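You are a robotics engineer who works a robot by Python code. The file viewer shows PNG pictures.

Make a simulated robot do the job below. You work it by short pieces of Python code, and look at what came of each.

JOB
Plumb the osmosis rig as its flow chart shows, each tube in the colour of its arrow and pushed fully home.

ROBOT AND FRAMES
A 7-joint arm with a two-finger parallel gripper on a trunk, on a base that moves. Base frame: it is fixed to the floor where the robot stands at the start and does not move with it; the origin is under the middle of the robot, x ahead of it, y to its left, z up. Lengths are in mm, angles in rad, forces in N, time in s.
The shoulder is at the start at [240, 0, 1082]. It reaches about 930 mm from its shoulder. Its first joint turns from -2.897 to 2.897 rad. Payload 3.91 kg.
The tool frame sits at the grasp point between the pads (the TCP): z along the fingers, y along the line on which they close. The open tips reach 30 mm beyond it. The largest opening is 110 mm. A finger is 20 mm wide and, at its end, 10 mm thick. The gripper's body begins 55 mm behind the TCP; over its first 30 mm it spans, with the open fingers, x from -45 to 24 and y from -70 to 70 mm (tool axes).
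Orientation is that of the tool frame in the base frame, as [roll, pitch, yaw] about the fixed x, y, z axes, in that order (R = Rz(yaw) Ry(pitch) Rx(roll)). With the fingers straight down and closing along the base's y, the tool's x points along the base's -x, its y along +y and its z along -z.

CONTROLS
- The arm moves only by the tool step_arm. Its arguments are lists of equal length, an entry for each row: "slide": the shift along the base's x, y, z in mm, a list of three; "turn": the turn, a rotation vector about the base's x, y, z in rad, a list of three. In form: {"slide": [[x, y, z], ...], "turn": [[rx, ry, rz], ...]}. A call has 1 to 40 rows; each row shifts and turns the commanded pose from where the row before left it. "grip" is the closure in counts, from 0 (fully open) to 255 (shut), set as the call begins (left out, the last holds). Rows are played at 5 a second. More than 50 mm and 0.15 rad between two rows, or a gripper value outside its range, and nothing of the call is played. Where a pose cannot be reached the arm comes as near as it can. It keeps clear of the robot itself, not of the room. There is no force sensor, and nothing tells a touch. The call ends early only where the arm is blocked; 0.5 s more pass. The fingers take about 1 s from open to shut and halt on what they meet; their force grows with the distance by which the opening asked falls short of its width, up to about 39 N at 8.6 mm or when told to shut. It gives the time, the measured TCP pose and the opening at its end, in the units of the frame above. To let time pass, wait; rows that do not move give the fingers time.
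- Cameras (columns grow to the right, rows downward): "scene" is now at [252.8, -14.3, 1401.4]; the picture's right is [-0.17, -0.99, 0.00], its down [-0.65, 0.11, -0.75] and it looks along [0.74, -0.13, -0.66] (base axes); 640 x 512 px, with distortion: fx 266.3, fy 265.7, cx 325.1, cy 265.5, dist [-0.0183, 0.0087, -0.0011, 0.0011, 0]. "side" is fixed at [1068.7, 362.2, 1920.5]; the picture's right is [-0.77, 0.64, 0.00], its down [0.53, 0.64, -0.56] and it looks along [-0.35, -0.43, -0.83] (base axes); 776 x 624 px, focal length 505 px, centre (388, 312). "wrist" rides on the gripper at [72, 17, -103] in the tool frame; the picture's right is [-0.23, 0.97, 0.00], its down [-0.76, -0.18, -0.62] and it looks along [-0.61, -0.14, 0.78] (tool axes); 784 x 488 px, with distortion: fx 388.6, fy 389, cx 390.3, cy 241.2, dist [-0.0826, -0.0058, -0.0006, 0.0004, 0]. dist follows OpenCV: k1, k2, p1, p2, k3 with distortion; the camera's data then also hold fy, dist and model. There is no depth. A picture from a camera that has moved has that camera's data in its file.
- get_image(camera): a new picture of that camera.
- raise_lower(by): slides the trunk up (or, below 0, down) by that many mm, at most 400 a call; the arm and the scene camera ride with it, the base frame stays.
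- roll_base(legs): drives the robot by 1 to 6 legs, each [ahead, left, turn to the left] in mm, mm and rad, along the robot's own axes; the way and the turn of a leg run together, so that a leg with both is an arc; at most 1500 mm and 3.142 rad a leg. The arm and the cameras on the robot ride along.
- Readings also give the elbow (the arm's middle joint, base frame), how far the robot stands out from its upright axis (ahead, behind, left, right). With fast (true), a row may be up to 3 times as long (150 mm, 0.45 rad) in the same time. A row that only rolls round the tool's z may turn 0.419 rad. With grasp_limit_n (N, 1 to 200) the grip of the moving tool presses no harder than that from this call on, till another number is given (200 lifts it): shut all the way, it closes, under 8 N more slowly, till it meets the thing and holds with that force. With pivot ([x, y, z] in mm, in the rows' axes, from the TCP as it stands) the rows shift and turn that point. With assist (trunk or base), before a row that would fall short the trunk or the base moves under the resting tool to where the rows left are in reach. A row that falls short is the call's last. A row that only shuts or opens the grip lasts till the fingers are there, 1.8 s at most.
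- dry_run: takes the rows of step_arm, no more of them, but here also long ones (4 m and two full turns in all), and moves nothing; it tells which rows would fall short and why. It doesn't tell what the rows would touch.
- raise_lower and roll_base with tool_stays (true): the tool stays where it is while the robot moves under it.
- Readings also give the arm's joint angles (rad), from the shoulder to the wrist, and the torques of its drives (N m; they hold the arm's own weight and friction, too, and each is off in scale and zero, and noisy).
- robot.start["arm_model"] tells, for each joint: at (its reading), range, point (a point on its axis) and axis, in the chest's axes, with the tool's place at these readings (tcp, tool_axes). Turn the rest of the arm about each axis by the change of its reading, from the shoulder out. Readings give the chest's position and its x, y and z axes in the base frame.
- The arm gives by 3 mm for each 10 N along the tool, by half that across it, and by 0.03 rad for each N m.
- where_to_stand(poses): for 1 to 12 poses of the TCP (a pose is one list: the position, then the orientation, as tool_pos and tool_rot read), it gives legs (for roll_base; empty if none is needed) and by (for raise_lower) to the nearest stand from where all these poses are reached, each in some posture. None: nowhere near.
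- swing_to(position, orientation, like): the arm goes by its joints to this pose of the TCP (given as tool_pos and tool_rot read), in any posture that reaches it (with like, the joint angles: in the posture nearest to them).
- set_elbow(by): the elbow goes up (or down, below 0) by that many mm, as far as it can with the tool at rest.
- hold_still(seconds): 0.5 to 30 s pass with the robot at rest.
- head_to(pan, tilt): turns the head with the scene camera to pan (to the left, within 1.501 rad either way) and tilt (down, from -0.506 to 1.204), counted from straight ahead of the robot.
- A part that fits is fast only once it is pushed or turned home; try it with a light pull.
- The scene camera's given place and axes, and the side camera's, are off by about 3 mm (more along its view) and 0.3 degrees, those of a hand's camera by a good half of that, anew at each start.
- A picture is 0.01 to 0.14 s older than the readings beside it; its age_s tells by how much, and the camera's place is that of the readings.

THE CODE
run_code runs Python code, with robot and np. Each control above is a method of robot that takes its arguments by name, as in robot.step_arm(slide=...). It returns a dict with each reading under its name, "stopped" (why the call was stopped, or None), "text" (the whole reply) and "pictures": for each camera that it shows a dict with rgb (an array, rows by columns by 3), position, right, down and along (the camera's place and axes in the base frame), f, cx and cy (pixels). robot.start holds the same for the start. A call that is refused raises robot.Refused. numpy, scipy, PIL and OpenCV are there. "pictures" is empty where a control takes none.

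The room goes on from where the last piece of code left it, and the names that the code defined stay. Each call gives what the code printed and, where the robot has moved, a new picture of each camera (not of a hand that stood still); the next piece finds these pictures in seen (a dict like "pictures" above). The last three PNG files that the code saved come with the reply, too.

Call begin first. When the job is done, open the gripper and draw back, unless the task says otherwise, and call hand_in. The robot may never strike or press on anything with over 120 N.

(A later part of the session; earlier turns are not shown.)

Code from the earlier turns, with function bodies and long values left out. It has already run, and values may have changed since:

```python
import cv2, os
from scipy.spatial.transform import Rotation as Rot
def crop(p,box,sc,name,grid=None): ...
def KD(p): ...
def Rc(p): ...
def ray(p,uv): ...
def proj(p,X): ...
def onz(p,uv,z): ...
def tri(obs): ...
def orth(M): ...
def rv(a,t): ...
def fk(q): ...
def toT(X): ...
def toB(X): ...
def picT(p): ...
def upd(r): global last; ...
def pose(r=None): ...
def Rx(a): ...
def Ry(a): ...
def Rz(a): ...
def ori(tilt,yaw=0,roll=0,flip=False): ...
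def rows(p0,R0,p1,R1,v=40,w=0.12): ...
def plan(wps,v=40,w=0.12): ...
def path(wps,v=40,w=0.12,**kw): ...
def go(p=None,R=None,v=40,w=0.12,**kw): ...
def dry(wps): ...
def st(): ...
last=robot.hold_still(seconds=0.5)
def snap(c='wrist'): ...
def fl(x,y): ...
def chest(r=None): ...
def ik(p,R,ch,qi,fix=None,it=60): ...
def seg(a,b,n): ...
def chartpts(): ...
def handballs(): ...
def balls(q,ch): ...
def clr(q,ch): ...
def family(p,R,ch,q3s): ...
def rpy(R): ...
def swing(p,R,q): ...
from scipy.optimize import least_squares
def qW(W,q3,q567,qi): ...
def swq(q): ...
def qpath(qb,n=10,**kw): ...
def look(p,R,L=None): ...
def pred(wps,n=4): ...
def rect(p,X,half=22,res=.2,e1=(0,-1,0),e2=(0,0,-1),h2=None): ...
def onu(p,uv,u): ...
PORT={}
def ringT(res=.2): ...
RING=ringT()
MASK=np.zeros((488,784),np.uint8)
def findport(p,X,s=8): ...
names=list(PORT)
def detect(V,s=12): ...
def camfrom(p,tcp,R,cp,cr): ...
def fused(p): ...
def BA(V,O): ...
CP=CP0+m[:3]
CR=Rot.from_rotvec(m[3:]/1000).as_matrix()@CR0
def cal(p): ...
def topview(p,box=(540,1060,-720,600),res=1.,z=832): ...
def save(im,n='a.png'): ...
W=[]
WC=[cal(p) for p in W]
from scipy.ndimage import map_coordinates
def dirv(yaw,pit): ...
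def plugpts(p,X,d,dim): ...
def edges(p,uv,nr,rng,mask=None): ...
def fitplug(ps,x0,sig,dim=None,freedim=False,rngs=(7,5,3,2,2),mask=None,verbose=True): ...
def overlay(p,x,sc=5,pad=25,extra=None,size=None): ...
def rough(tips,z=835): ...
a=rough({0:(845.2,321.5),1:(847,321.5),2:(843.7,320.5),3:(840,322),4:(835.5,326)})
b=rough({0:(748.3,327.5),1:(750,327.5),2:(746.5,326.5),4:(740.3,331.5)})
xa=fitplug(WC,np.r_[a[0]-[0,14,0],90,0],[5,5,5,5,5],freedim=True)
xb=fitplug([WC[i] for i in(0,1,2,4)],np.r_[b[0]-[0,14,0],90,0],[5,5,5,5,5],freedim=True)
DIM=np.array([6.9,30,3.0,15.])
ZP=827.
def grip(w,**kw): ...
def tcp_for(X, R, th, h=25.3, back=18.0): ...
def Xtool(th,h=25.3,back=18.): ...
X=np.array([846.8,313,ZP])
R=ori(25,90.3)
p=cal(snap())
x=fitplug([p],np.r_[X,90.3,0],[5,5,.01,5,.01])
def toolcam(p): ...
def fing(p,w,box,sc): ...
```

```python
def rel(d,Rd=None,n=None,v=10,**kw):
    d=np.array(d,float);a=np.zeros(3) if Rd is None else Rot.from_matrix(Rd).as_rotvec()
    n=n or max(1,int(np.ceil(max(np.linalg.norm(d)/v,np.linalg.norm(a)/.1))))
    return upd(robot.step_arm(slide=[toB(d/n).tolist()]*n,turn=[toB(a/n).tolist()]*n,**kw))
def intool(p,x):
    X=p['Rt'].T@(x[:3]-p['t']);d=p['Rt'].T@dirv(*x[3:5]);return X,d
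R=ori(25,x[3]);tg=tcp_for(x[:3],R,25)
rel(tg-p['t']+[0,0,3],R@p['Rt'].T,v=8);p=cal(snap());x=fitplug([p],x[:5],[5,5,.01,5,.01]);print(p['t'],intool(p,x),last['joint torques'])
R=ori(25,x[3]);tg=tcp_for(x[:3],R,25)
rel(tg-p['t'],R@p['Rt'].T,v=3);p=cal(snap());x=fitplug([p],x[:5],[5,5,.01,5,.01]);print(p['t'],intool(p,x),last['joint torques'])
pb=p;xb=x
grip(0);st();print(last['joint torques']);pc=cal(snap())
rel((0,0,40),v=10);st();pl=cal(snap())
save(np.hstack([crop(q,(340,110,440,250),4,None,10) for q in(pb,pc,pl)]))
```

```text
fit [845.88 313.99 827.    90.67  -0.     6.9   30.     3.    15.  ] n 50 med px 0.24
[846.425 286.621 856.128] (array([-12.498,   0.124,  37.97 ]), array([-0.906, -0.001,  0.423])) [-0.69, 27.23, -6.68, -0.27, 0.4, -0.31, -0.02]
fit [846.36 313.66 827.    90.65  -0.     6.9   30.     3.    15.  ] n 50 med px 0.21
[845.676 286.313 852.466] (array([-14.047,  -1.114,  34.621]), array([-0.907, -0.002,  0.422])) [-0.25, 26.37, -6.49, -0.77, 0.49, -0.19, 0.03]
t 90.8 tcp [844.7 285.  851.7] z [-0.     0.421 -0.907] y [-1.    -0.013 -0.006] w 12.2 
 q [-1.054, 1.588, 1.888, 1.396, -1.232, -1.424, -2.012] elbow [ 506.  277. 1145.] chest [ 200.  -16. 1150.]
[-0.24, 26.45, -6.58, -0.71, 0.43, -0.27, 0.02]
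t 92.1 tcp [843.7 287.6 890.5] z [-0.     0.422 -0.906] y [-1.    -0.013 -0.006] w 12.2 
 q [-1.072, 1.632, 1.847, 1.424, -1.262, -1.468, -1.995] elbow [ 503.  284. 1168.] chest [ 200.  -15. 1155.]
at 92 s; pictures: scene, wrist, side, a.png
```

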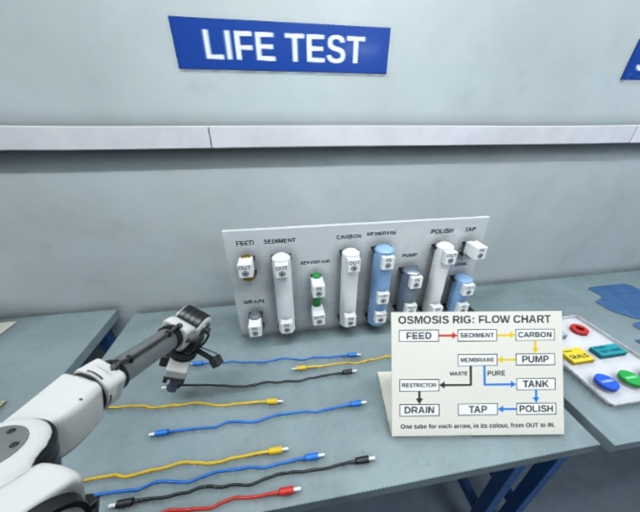

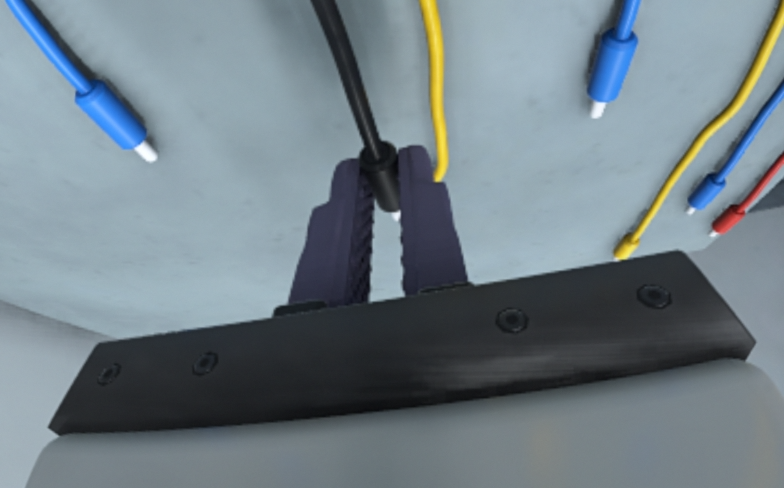

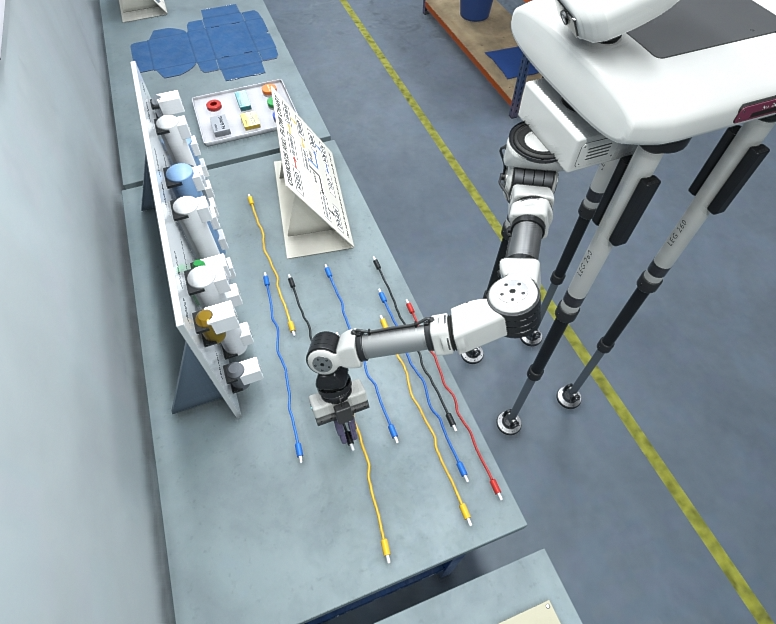

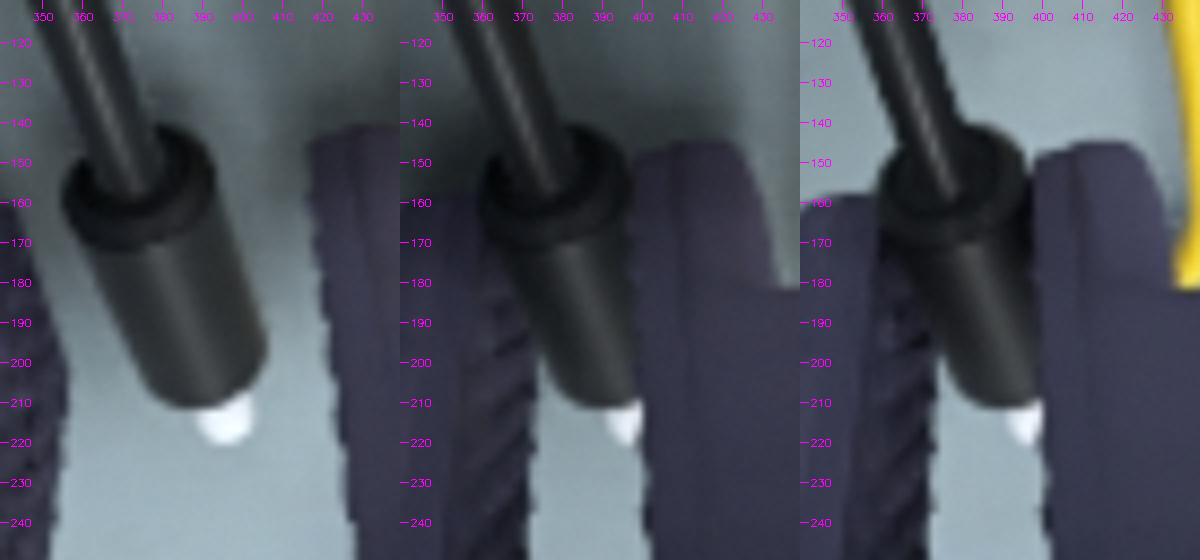

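```python
HX,Hd=intool(pb,xb);HX[1]=0;Hd[1]=0;Hd/=np.linalg.norm(Hd)
RIGYAW=0.16
def portpose(k,gap,roll=0,hx=None,hd=None):
    hx=HX if hx is None else hx;hd=Hd if hd is None else hd
    th=np.degrees(np.arctan2(hd[2],-hd[0]));R=ori(th,RIGYAW,roll)
    return PORT[k]-dirv(RIGYAW,0)*gap-R@hx,R      # gap: collar front to port face
t,R=portpose('draI',35)
path([((830,260,950),ori(25,70)),((840,150,950),ori(25,30)),((870,90,935),R),(t,R,15)],v=30,w=.1);upd(robot.hold_still(seconds=.7));st()
p=cal(snap());save(crop(p,(320,100,460,270),6,None,10))
print(findport(p,PORT['sedI']),proj(p,PORT['draI']))
save(topview(snap('side'),z=824),'b.png')
```

```text
t 97.5 tcp [920.7  87.4 926.2] z [ 0.423  0.002 -0.906] y [-0.003  1.     0.001] w 12.2 
 q [-0.995, 1.655, 1.758, 1.628, -1.353, -1.037, -0.733] elbow [ 527.  266. 1178.] chest [ 201.  -16. 1153.]
None [406.087 231.147]
at 98 s; pictures: scene, wrist, side, a.png, b.png
```

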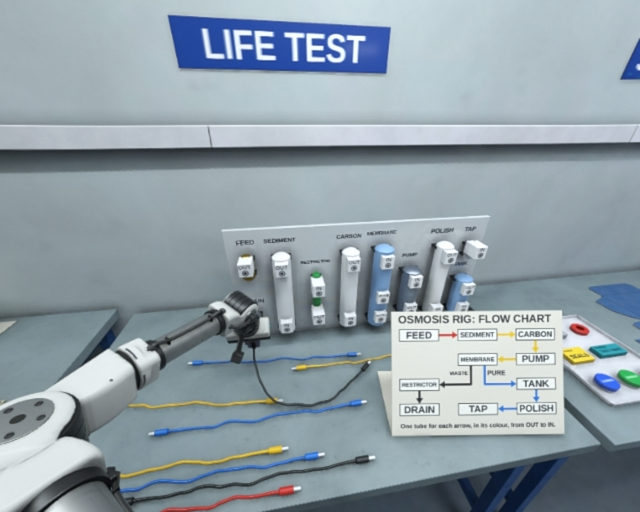

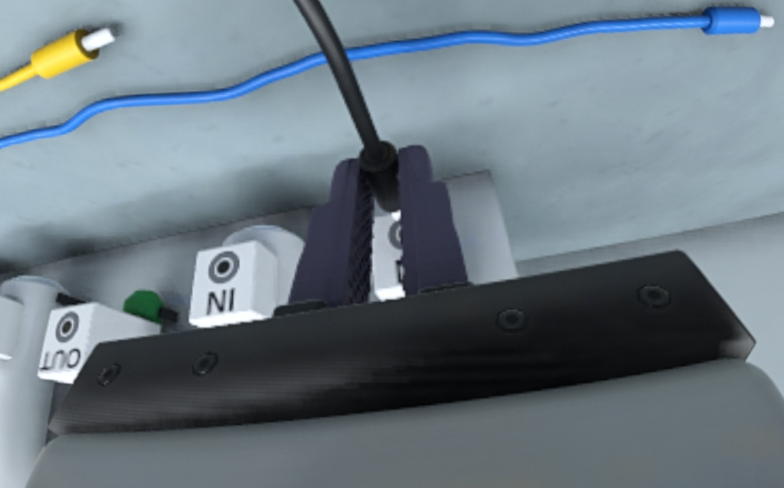

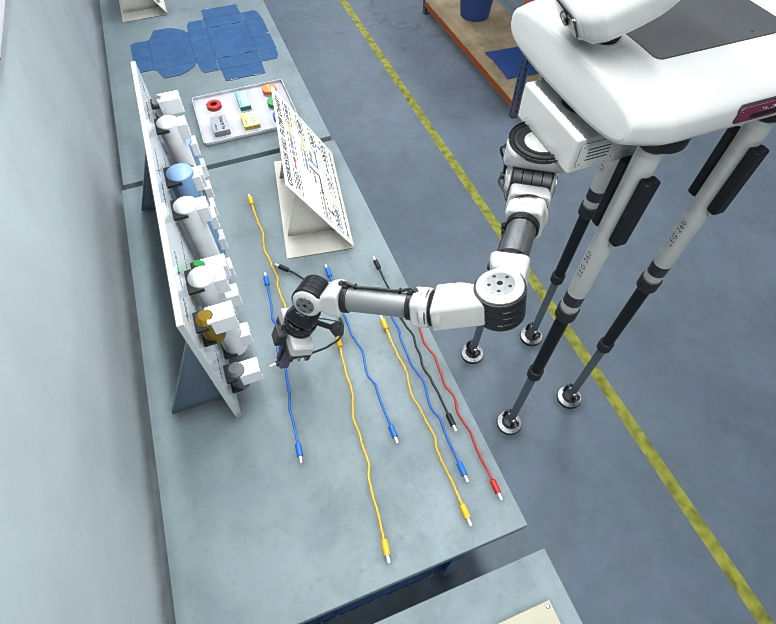

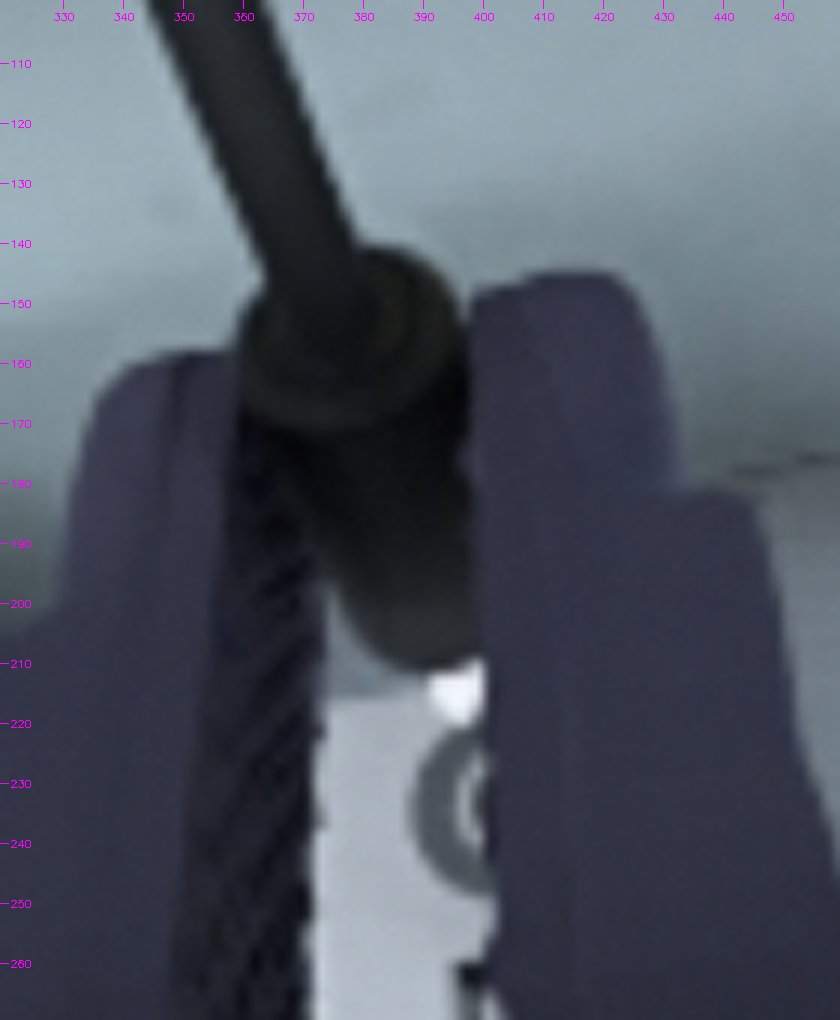

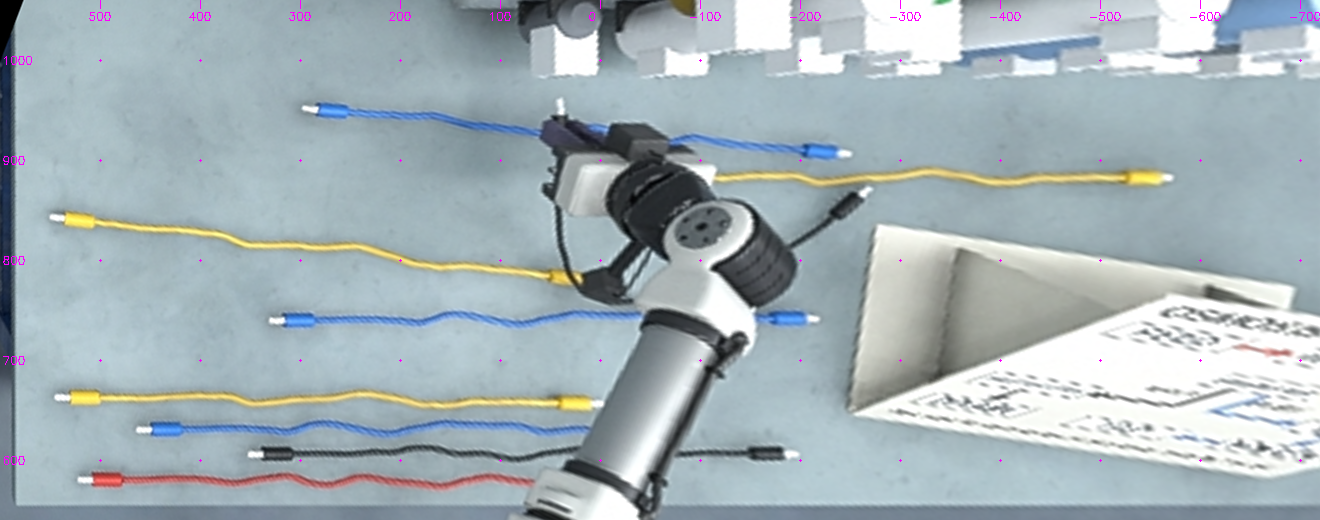

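```python
MOPEN=MASK.copy()
MHELD=np.zeros((488,784),np.uint8)
for poly in [[(0,488),(45,425),(95,339),(270,312),(468,280),(682,247),(757,340),(784,380),(784,488)],
  [(270,312),(286,303),(309,206),(326,201),(333,165),(345,155),(361,154),(375,199),(374,240),(372,302)],
  [(396,147),(410,142),(427,144),(435,178),(448,180),(470,283),(402,298),(399.5,230)],
  [(357,138),(400,138),(401,222),(390,222),(386,214),(374,205)]]:
    cv2.fillPoly(MHELD,[np.round(np.array(poly)).astype(np.int32)],1)
def findport2(p,X,mask,s=4,res=.2):
    c=(np.array(X)-p['position'])@Rc(p)
    if c[2]<30 or abs(c[0]/c[2])>1.2 or abs(c[1]/c[2])>.75: return None
    mk=rect(dict(p,rgb=((1-mask)*255).astype(np.uint8)),X,11.4+s,res)>250
    if mk.mean()<.15: return None
    im=cv2.cvtColor(rect(p,X,11.4+s,res),cv2.COLOR_RGB2GRAY).astype(np.float32);im=(im-im[mk].mean())*mk;M=mk.astype(np.float32)
    g=np.arange(-11.4,11.41,res);a,b=np.meshgrid(g,g);Wt=(np.hypot(a,b)<11.2).astype(np.float32)
    cc=lambda A,B: cv2.matchTemplate(A,B,cv2.TM_CCORR).astype(float)
    n=cc(M,Wt)+1e-6;si=cc(im,Wt);sii=cc(im*im,Wt);stt=cc(M,Wt*RING*RING);s_t=cc(M,Wt*RING);sit=cc(im,Wt*RING)
    m=(sit-si*s_t/n)/np.sqrt(np.maximum((sii-si*si/n)*(stt-s_t*s_t/n),1e-6));m[n<.18*Wt.sum()]=-1
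    j,i=np.unravel_index(m.argmax(),m.shape)
    if not(0<i<m.shape[1]-1 and 0<j<m.shape[0]-1) or m[j-1:j+2,i-1:i+2].min()<0: return None
    di=(m[j,i-1]-m[j,i+1])/(2*(m[j,i-1]-2*m[j,i]+m[j,i+1]));dj=(m[j-1,i]-m[j+1,i])/(2*(m[j-1,i]-2*m[j,i]+m[j+1,i]))
    Y=np.array(X)+np.array([0,-((i+di)*res-s),-((j+dj)*res-s)])
    return proj(p,Y),m.max(),Y,n[j,i]/Wt.sum()
USED=set()
def locate(p,mask=None,verbose=True,thr=.78):
    mask=MHELD if mask is None else mask;ob=[]
    for k in names:
        if k in USED: continue
        f=findport2(p,PORT[k],mask)
        if f and f[1]>thr: ob.append((k,f))
    def mk(x): return p['t']+x[:3],Rot.from_rotvec(x[3:]/1000).as_matrix()@p['Rt']
    def f(x):
        c=camfrom(p,*mk(x),CP,CR)
        return np.r_[np.concatenate([(proj(c,PORT[k])-o[0])/(.25 if o[3]>.9 else .5) for k,o in ob]+[[]]),x[:3]/.8,x[3:]/1.5]
    s=least_squares(f,np.zeros(6),loss='soft_l1',f_scale=2);t,R=mk(s.x);q=camfrom(p,t,R,CP,CR);q['t']=t;q['Rt']=R
    if verbose: print(' loc',[(k,round(o[1],2),round(o[3],1),(o[2]-PORT[k])[1:].round(1).tolist()) for k,o in ob],'corr',s.x.round(1),'res',np.abs(s.fun[:-6]).max().round(1) if ob else None)
    return q
def err(q,k):
    X=q['t']+q['Rt']@HX;d=q['Rt']@Hd;tip=X+15*d
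    return Rz(RIGYAW).T@(tip-PORT[k]),np.degrees([np.arctan2(d[1],d[0]),np.arcsin(d[2])])
q=locate(p);print(err(q,'draI'))
for i in range(5):
    e,a=err(q,'draI');rel(np.array([-6,0,0])-e if i else np.array([-12,0,0])-e,n=2)
    p=cal(snap());q=locate(p);print(err(q,'draI'),pose()[0],last['joint torques'])
save(crop(p,(340,130,440,270),6,None,10))
```

```text
loc [('resO', np.float64(0.96), np.float64(1.0), [1.2, 0.5]), ('sedI', np.float64(0.96), np.float64(1.0), [0.8, 0.6]), ('draI', np.float64(0.99), np.float64(0.3), [-0.2, 1.0])] corr [-1.   0.  -0.2 -0.3  0.2  0.4] res 1.1
(array([-19.383,  -0.074,   1.055]), array([0.187, 0.063]))
 loc [('resO', np.float64(0.95), np.float64(1.0), [0.5, 0.9]), ('sedI', np.float64(0.96), np.float64(1.0), [0.4, 0.9]), ('draI', np.float64(0.98), np.float64(0.3), [-0.4, 1.3])] corr [-0.7  0.1 -0.6  0.2  0.3  0.6] res 1.1
(array([-12.589,  -0.612,   0.212]), array([0.147, 0.057])) [927.2    86.603 925.7  ] [-0.85, 24.7, -7.4, -0.12, 0.36, 0.48, -0.03]
 loc [('resO', np.float64(0.95), np.float64(1.0), [0.5, 0.8]), ('sedI', np.float64(0.97), np.float64(1.0), [0.6, 1.0]), ('draI', np.float64(0.98), np.float64(0.3), [-0.2, 1.5])] corr [-0.7  0.  -0.7 -0.6  0.3  1.1] res 1.4
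(array([-5.83 ,  0.675,  0.323]), array([0.234, 0.065])) [934.784  87.9   926.   ] [-0.32, 24.91, -7.44, -0.2, 0.35, 0.4, -0.05]
 loc [('resO', np.float64(0.95), np.float64(1.0), [-0.0, 1.5]), ('sedI', np.float64(0.96), np.float64(1.0), [-0.1, 1.4]), ('draI', np.float64(0.98), np.float64(0.3), [-0.5, 1.8])] corr [-0.4  0.4 -1.3  0.1  0.3  0.7] res 1.3
(array([-6.333, -0.21 , -1.011]), array([0.286, 0.071])) [933.081  86.691 925.3  ] [0.07, 24.36, -7.28, -0.16, 0.36, 0.35, -0.04]
 loc [('resO', np.float64(0.95), np.float64(1.0), [1.0, 1.1]), ('sedI', np.float64(0.97), np.float64(1.0), [0.8, 1.2]), ('draI', np.float64(0.98), np.float64(0.2), [0.0, 1.6])] corr [-0.9 -0.1 -0.8 -0.3  0.3  0.8] res 1.2
(array([-5.09 , -0.444,  0.095]), array([0.186, 0.074])) [935.167  87.079 925.8  ] [0.08, 24.15, -7.43, -0.43, 0.25, 0.35, 0.0]
 loc [('resO', np.float64(0.95), np.float64(1.0), [-0.3, 1.3]), ('sedI', np.float64(0.96), np.float64(1.0), [-0.3, 1.2]), ('draI', np.float64(0.98), np.float64(0.3), [-0.8, 1.5])] corr [-0.4  0.5 -1.1  0.3  0.3  0.8] res 1.1
(array([-6.086, -0.455, -0.124]), array([0.234, 0.13 ])) [933.558  86.219 925.6  ] [-0.66, 25.24, -7.46, -0.18, 0.3, 0.45, 0.01]
at 101 s; pictures: scene, wrist, side, a.png
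```

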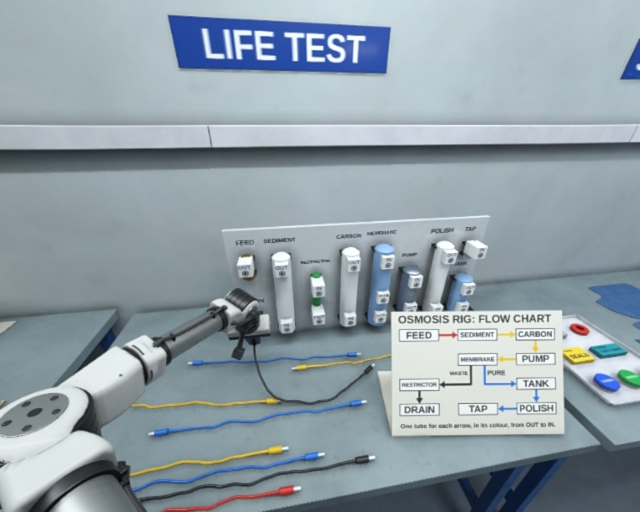

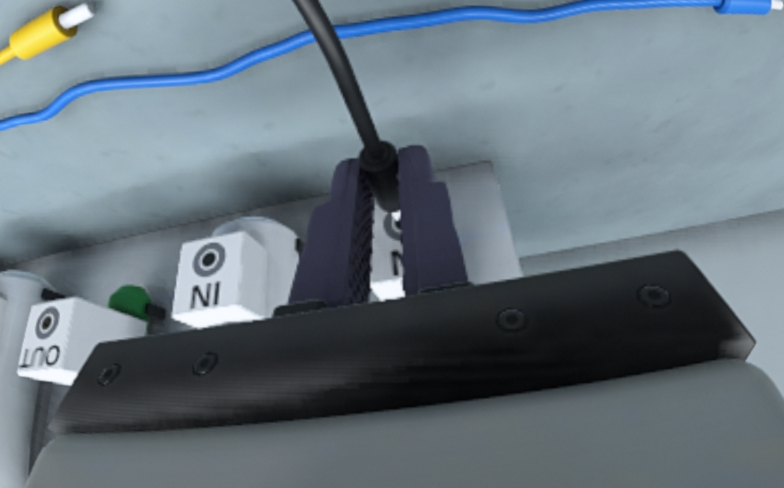

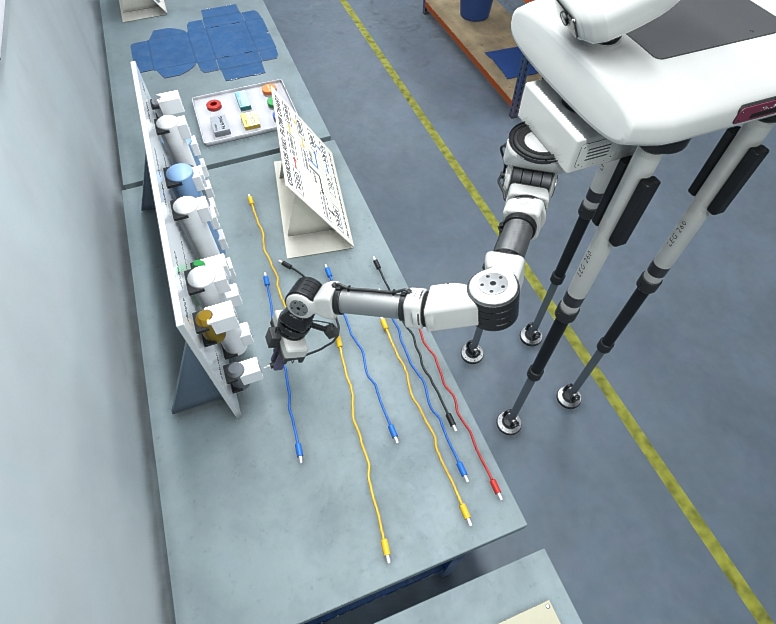

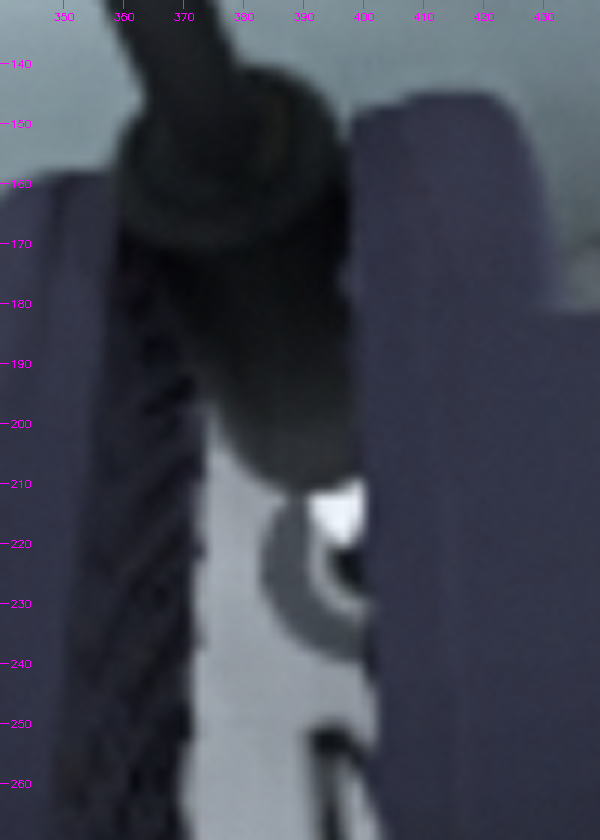

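```python
def force(tau0,r=None):
    r=r or last;q=np.array(r['joint angles']);t,R,pts,axs=fk(q);X=t+R@HX
    J=np.cross(axs,X-pts)/1000;w=1/np.array([1.,1.,.6,.6,.15,.15,.1])
    return chest(r)[1]@np.linalg.lstsq(J*w[:,None],(np.array(r['joint torques'])-tau0)*w,rcond=None)[0]
tau0=np.array(last['joint torques']);IM=[]
e,a=err(q,'draI')
for tgt in (4,10,14):
    rel(np.array([tgt,0,0])-e,v=3);p=cal(snap());q=locate(p,verbose=False);e,a=err(q,'draI');F=force(tau0)
    print(tgt,e,a,'F',F.round(1),last['joint torques'],last['gripper_width']);IM.append(crop(p,(340,130,440,270),4,None,10))
    if np.linalg.norm(F)>12 or e[0]<tgt-2.5: break
save(np.hstack(IM))
```

```text
4 [ 3.853 -0.516 -0.319] [0.112 0.061] F [ 0.3 -0.1 -0.3] [0.06, 24.79, -7.61, -0.66, 0.27, 0.44, 0.05] 12.2
10 [ 8.697 -0.586 -0.359] [ 0.172 -0.11 ] F [ 4.2  1.2 -0.9] [-1.4, 25.75, -7.71, -1.85, 0.83, 0.92, 0.02] 12.2
14 [11.304 -0.566 -0.454] [-0.027 -0.719] F [10.3  2.   0.8] [-1.1, 28.85, -9.18, -3.76, 1.66, 2.04, -0.02] 12.2
at 104 s; pictures: scene, wrist, side, a.png
```

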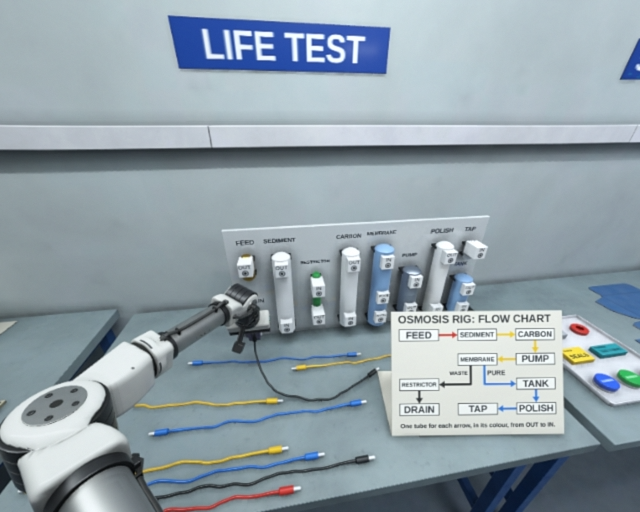

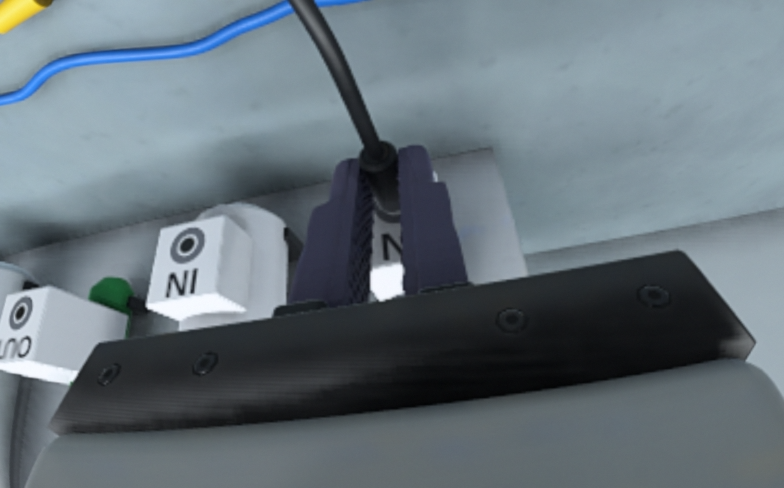

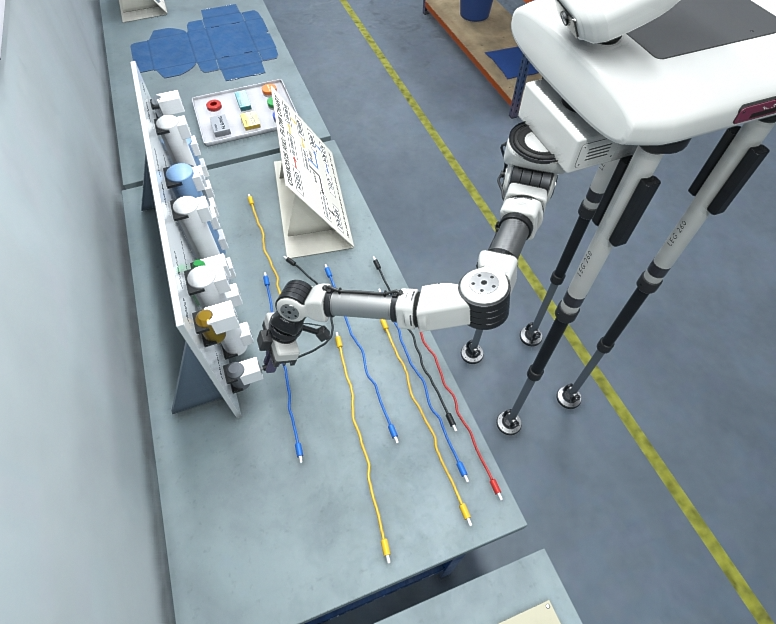

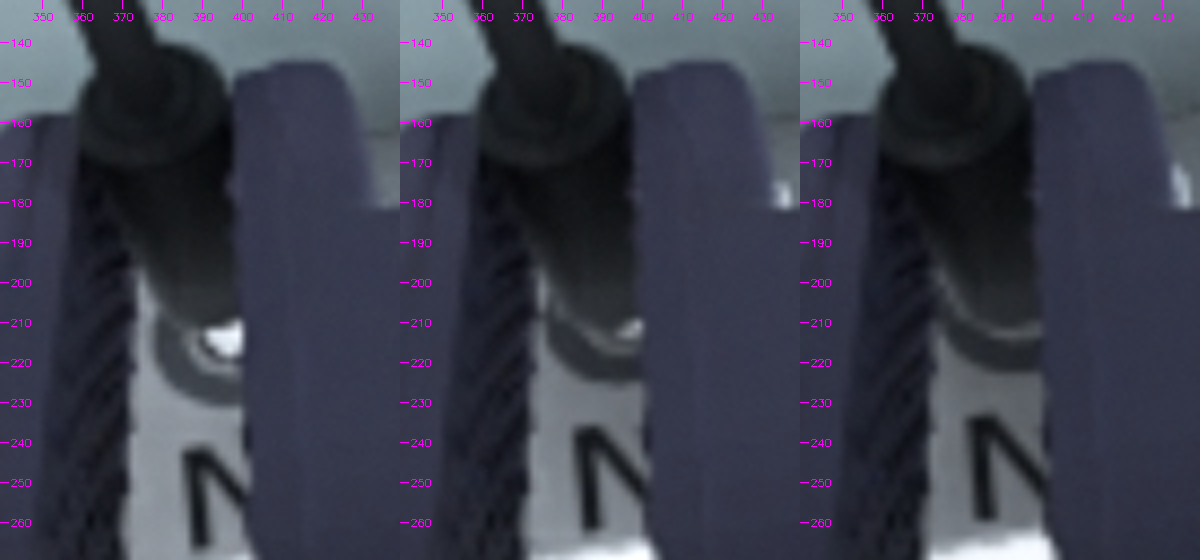

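```python
IM=[]
for d in (5,5,6):
    rel([d,0,0],v=1.5);p=cal(snap());q=locate(p,verbose=False);e0=e;e,a=err(q,'draI');F=force(tau0)
    print(d,e,a,'F',F.round(1),last['joint torques'],last['gripper_width']);IM.append(crop(p,(340,130,440,270),4,None,10))
    if np.linalg.norm(F)>26: break
save(np.hstack(IM));save(crop(snap('side'),(220,330,310,400),10,None,10),'b.png')
```

```text
5 [16.155 -0.527 -0.536] [-0.06  -0.734] F [12.3  2.1  0.8] [-1.3, 29.54, -9.29, -3.91, 1.88, 2.41, -0.06] 12.2
5 [16.144 -0.474 -0.48 ] [-0.089 -1.117] F [25.3  1.3 -2.2] [0.41, 30.6, -10.48, -6.27, 2.92, 4.57, -0.05] 12.2
6 [16.049 -0.242 -0.775] [ 0.024 -2.071] F [43.  -0.  -2.3] [2.61, 35.62, -13.35, -9.1, 4.46, 8.06, -0.04] 12.3
at 107 s; pictures: scene, wrist, side, a.png, b.png
```

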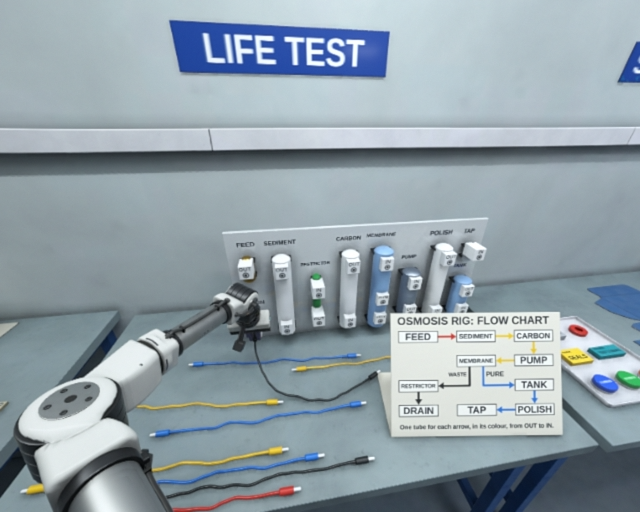

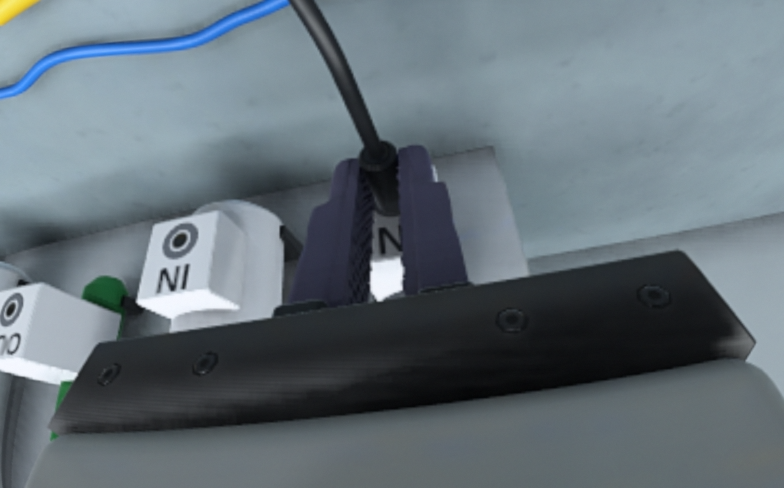

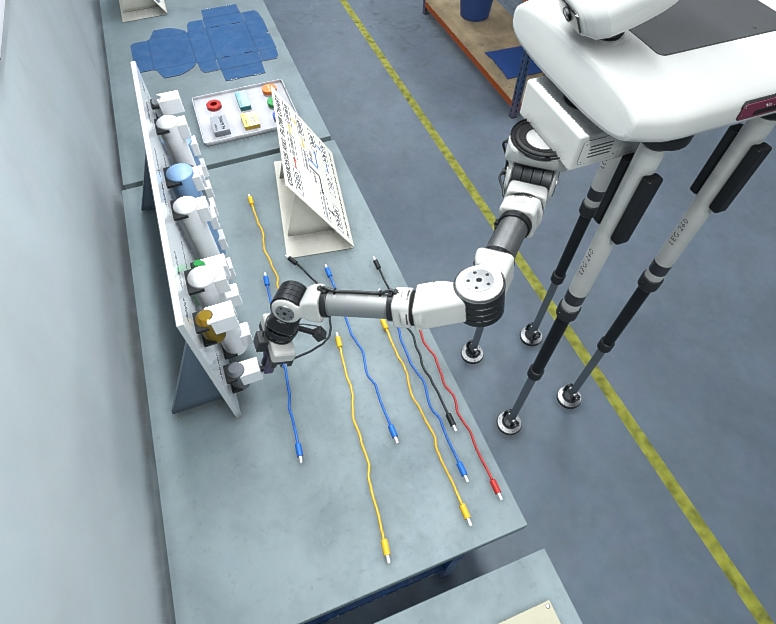

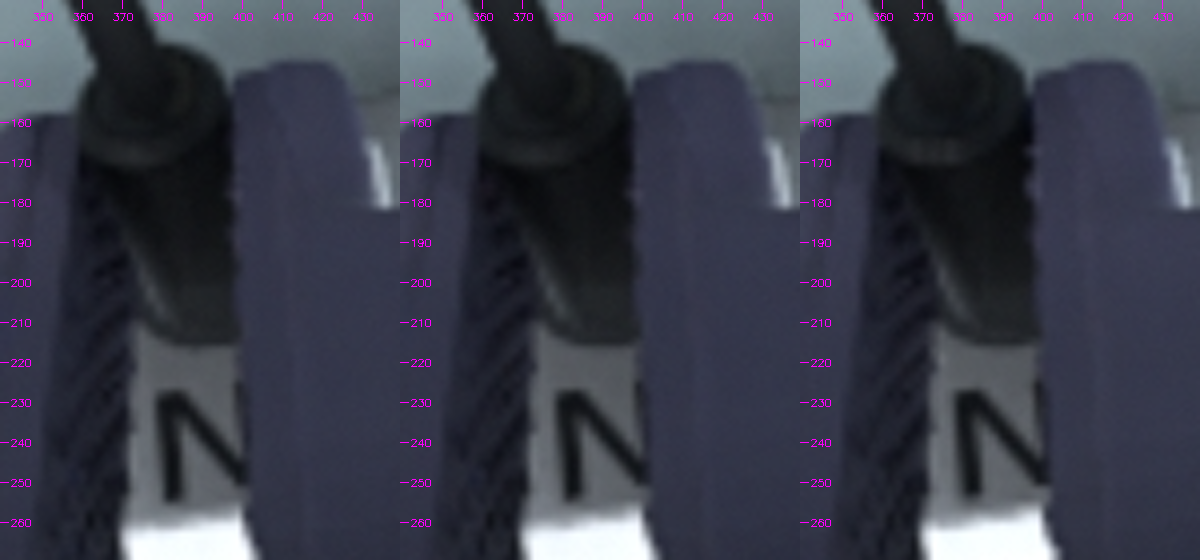

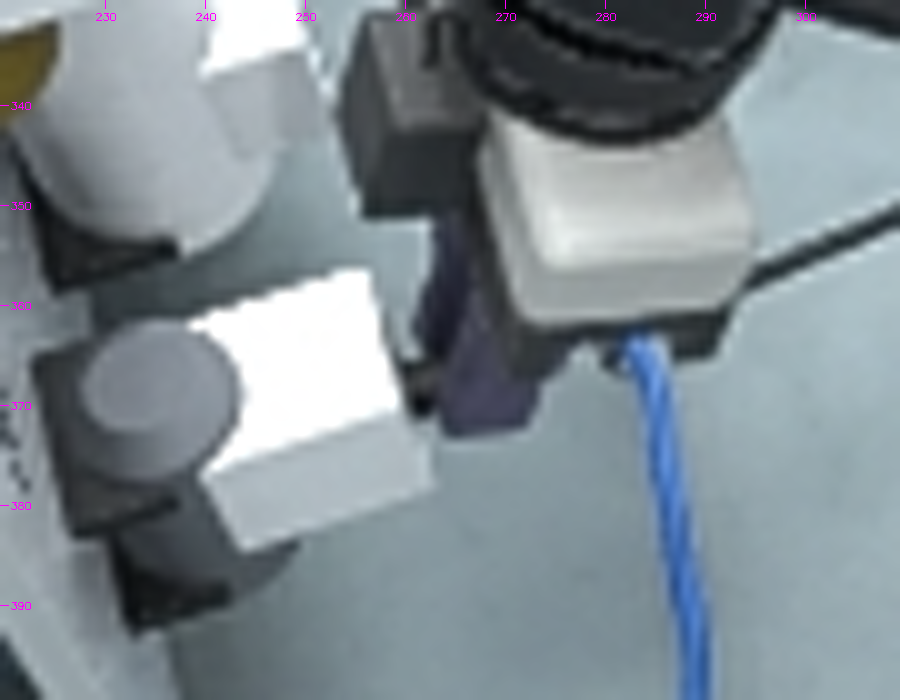

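```python
IM=[]
for d in (-12,-3,-2):
    rel([d,0,0],v=3);p=cal(snap());q=locate(p,verbose=False);e,a=err(q,'draI');F=force(tau0)
    print(d,e,a,'F',F.round(1),last['joint torques'],last['gripper_width']);IM.append(crop(p,(340,130,440,270),4,None,10))
    if F[0]<-6: break
save(np.hstack(IM))
```

```text
-12 [16.162 -0.246 -0.69 ] [ 0.078 -0.884] F [9.6 1.7 2.9] [-1.82, 30.35, -9.72, -2.86, 1.67, 2.24, -0.09] 12.2
-3 [16.307 -0.382 -0.755] [ 0.029 -0.272] F [1.6 2.8 1.6] [-3.09, 27.16, -7.86, -1.8, 0.97, 0.52, -0.08] 12.2
-2 [16.329 -0.431 -0.619] [0.027 0.054] F [-6.3  3.4  3.7] [-4.12, 26.98, -7.13, -0.45, 0.36, -0.73, -0.09] 12.2
at 109 s; pictures: scene, wrist, side, a.png
```

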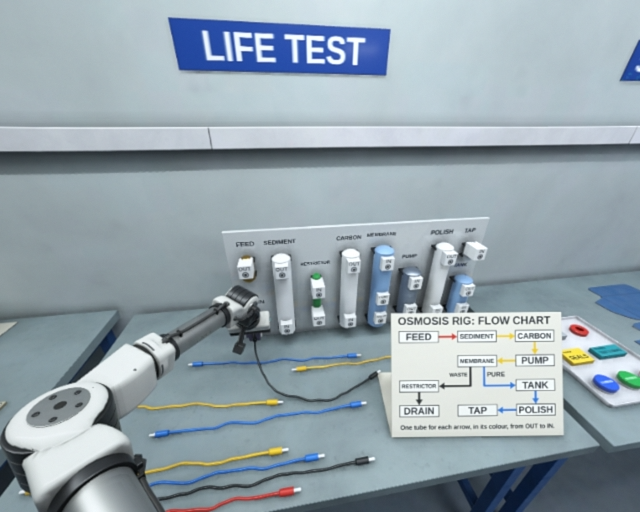

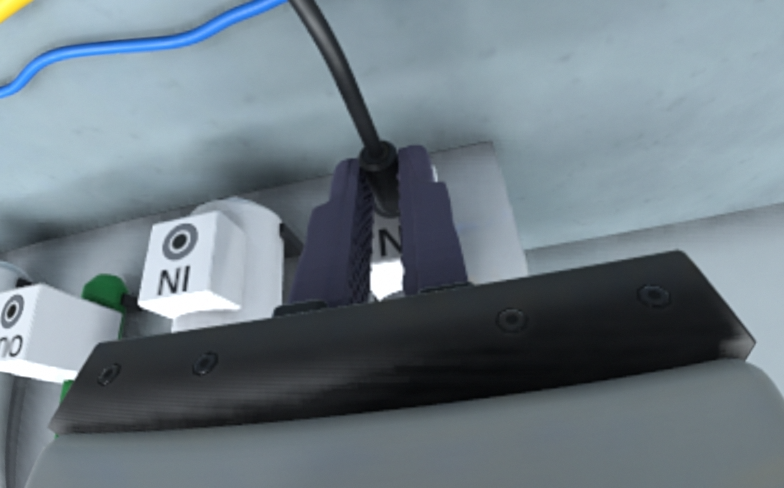

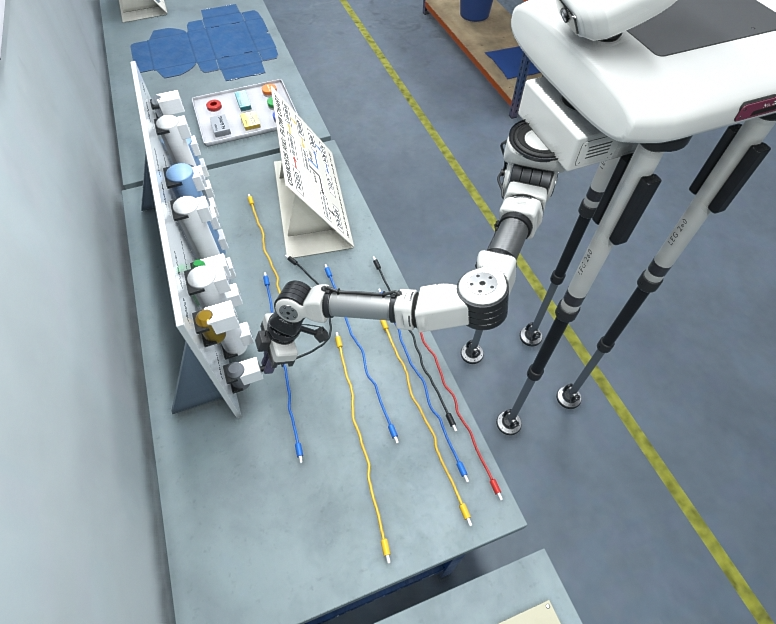

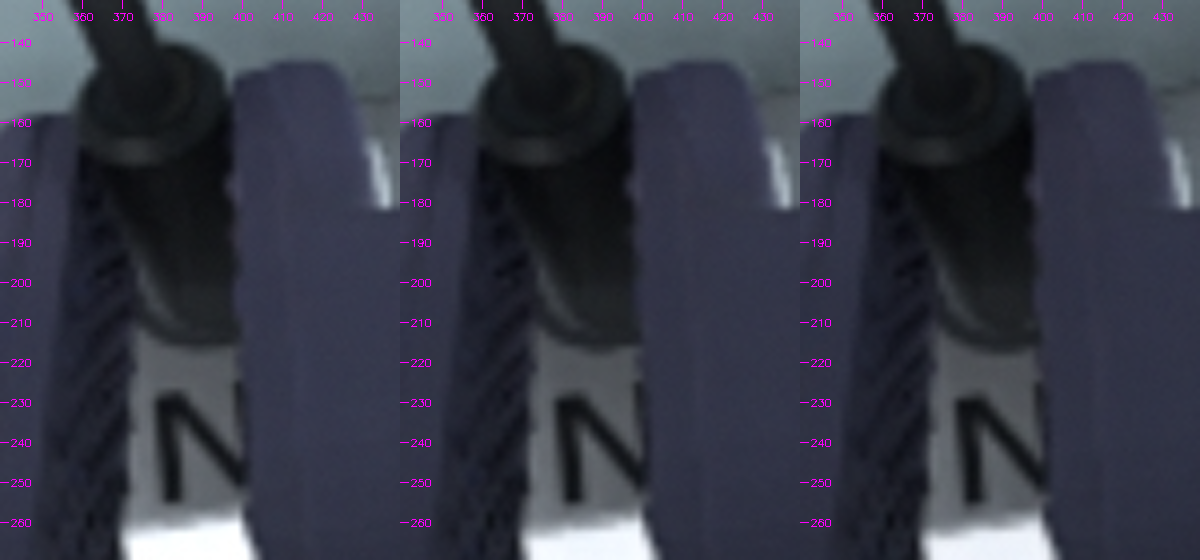

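```python
rel([2,0,0]);grip(30);USED.add('draI')
t,R=pose();rel(-R[:,2]*40+[-5,0,0],v=10);p=cal(snap());a1=crop(p,(320,40,460,240),4,None,10)
path([((880,40,1010),ori(25,0)),((840,-120,1000),ori(20,-55))]);upd(robot.hold_still(seconds=.5));st()
p=cal(snap());save(a1);save(topview(p,(680,980,-480,-100),.4,ZP),'b.png')
```

```text
t 115.9 tcp [ 840.8 -122.4 1001.9] z [ 0.198 -0.28  -0.939] y [0.82  0.573 0.002] w 29.3 
 q [-0.808, 1.665, 1.541, 1.794, -1.656, -1.227, -0.033] elbow [ 571.  216. 1188.] chest [ 200.  -16. 1154.]
at 116 s; pictures: scene, wrist, side, a.png, b.png
```

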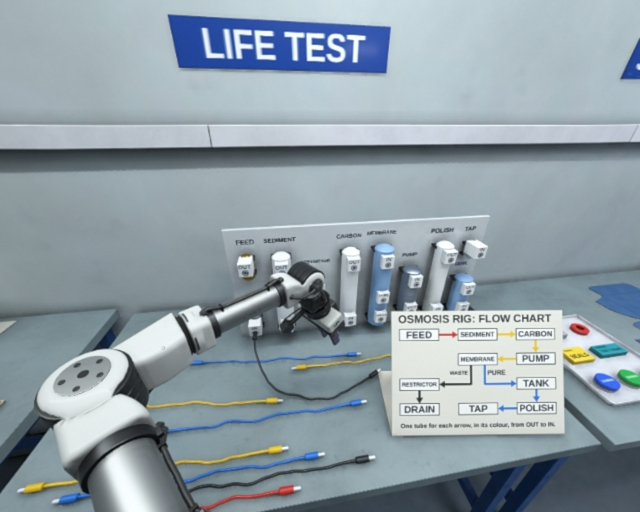

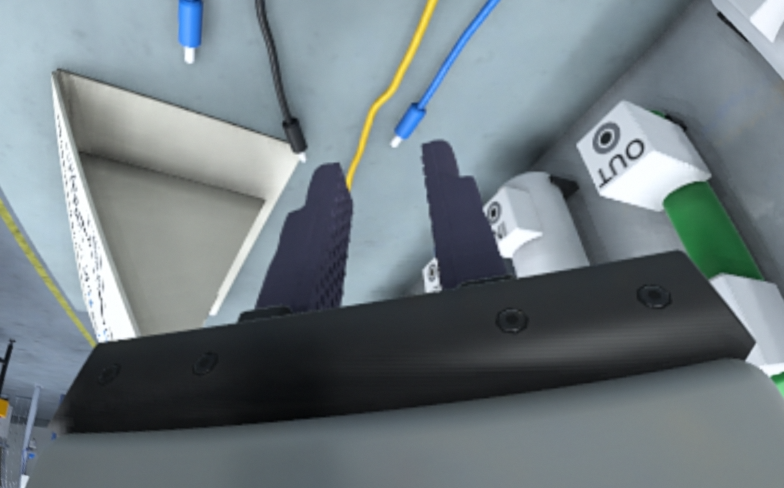

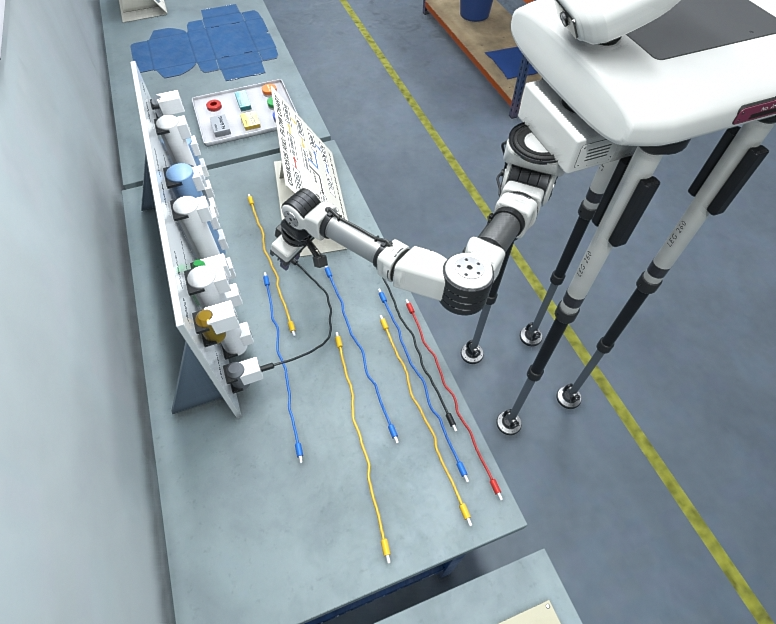

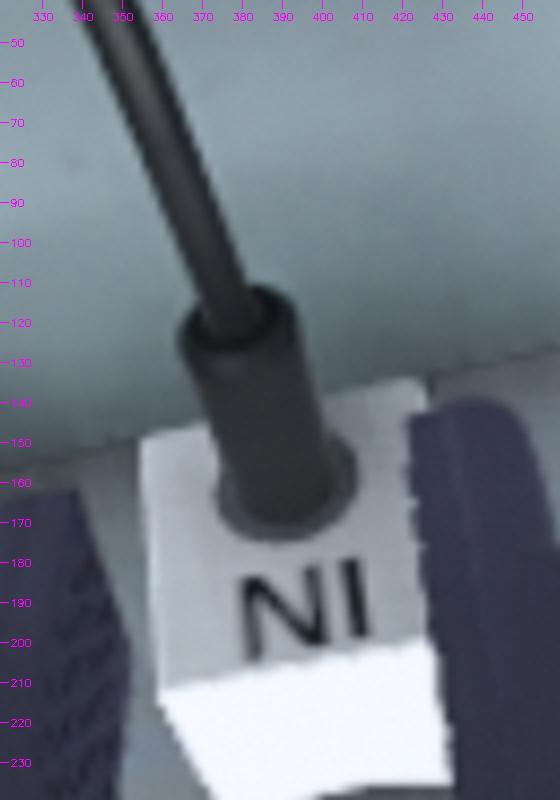

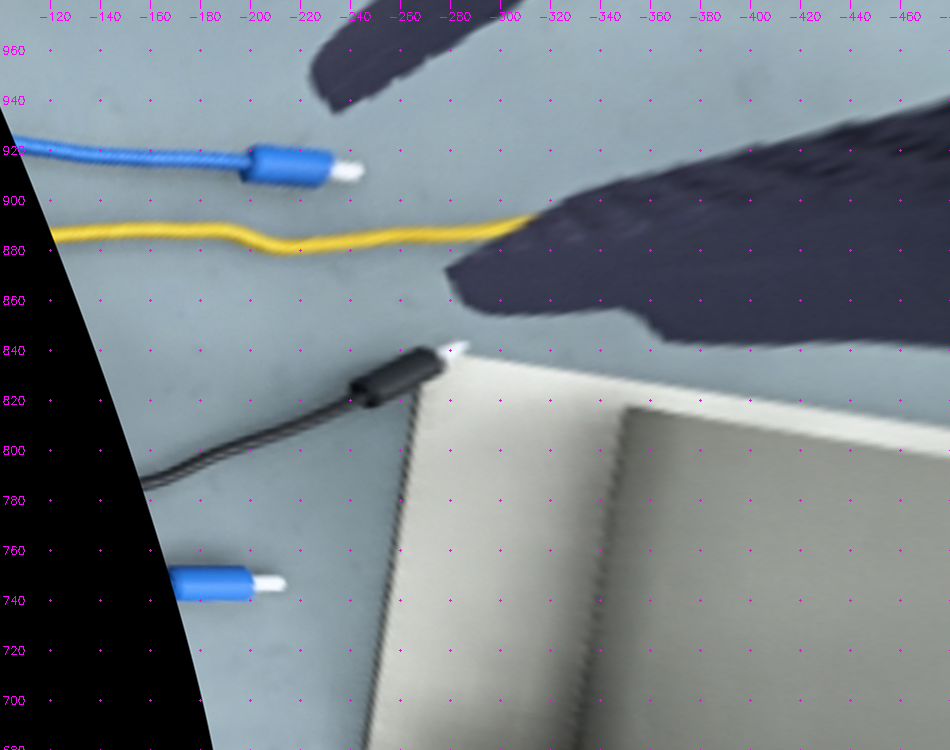

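```python
W=[p]
for t,R in [((835,-150,960),ori(25,-66)),((890,-170,950),ori(25,-110)),((870,-150,1130),ori(35,-100))]:
    if pred([(t,R)]).min()<15: break
    go(t,R);upd(robot.hold_still(seconds=.5));W.append(cal(snap()))
x=fitplug(W[:3],[833,-269,830,-64,2],[5,5,5,8,8],mask=MHELD*0)
save(np.hstack([overlay(q,x,5,size=40) for q in W[:3]]))
save(W[2]['rgb'],'b.png')
```

```text
pred [ 835. -150.  960.] [-0.79  1.51  1.54  1.8  -1.58 -1.18  0.16] [153.  79.]
pred [ 890. -170.  950.] [-0.52  1.54  1.58  1.26 -1.95 -1.39  1.22] [156.  86.]
pred [ 870. -150. 1130.] [-0.67  1.83  1.51  1.34 -2.34 -1.38  1.06] [189. 115.]
fit [ 835.15 -273.04  824.8   -63.42    1.83    6.9    30.      3.     15.  ] n 147 med px 0.6
at 122 s; pictures: scene, wrist, side, a.png, b.png
```

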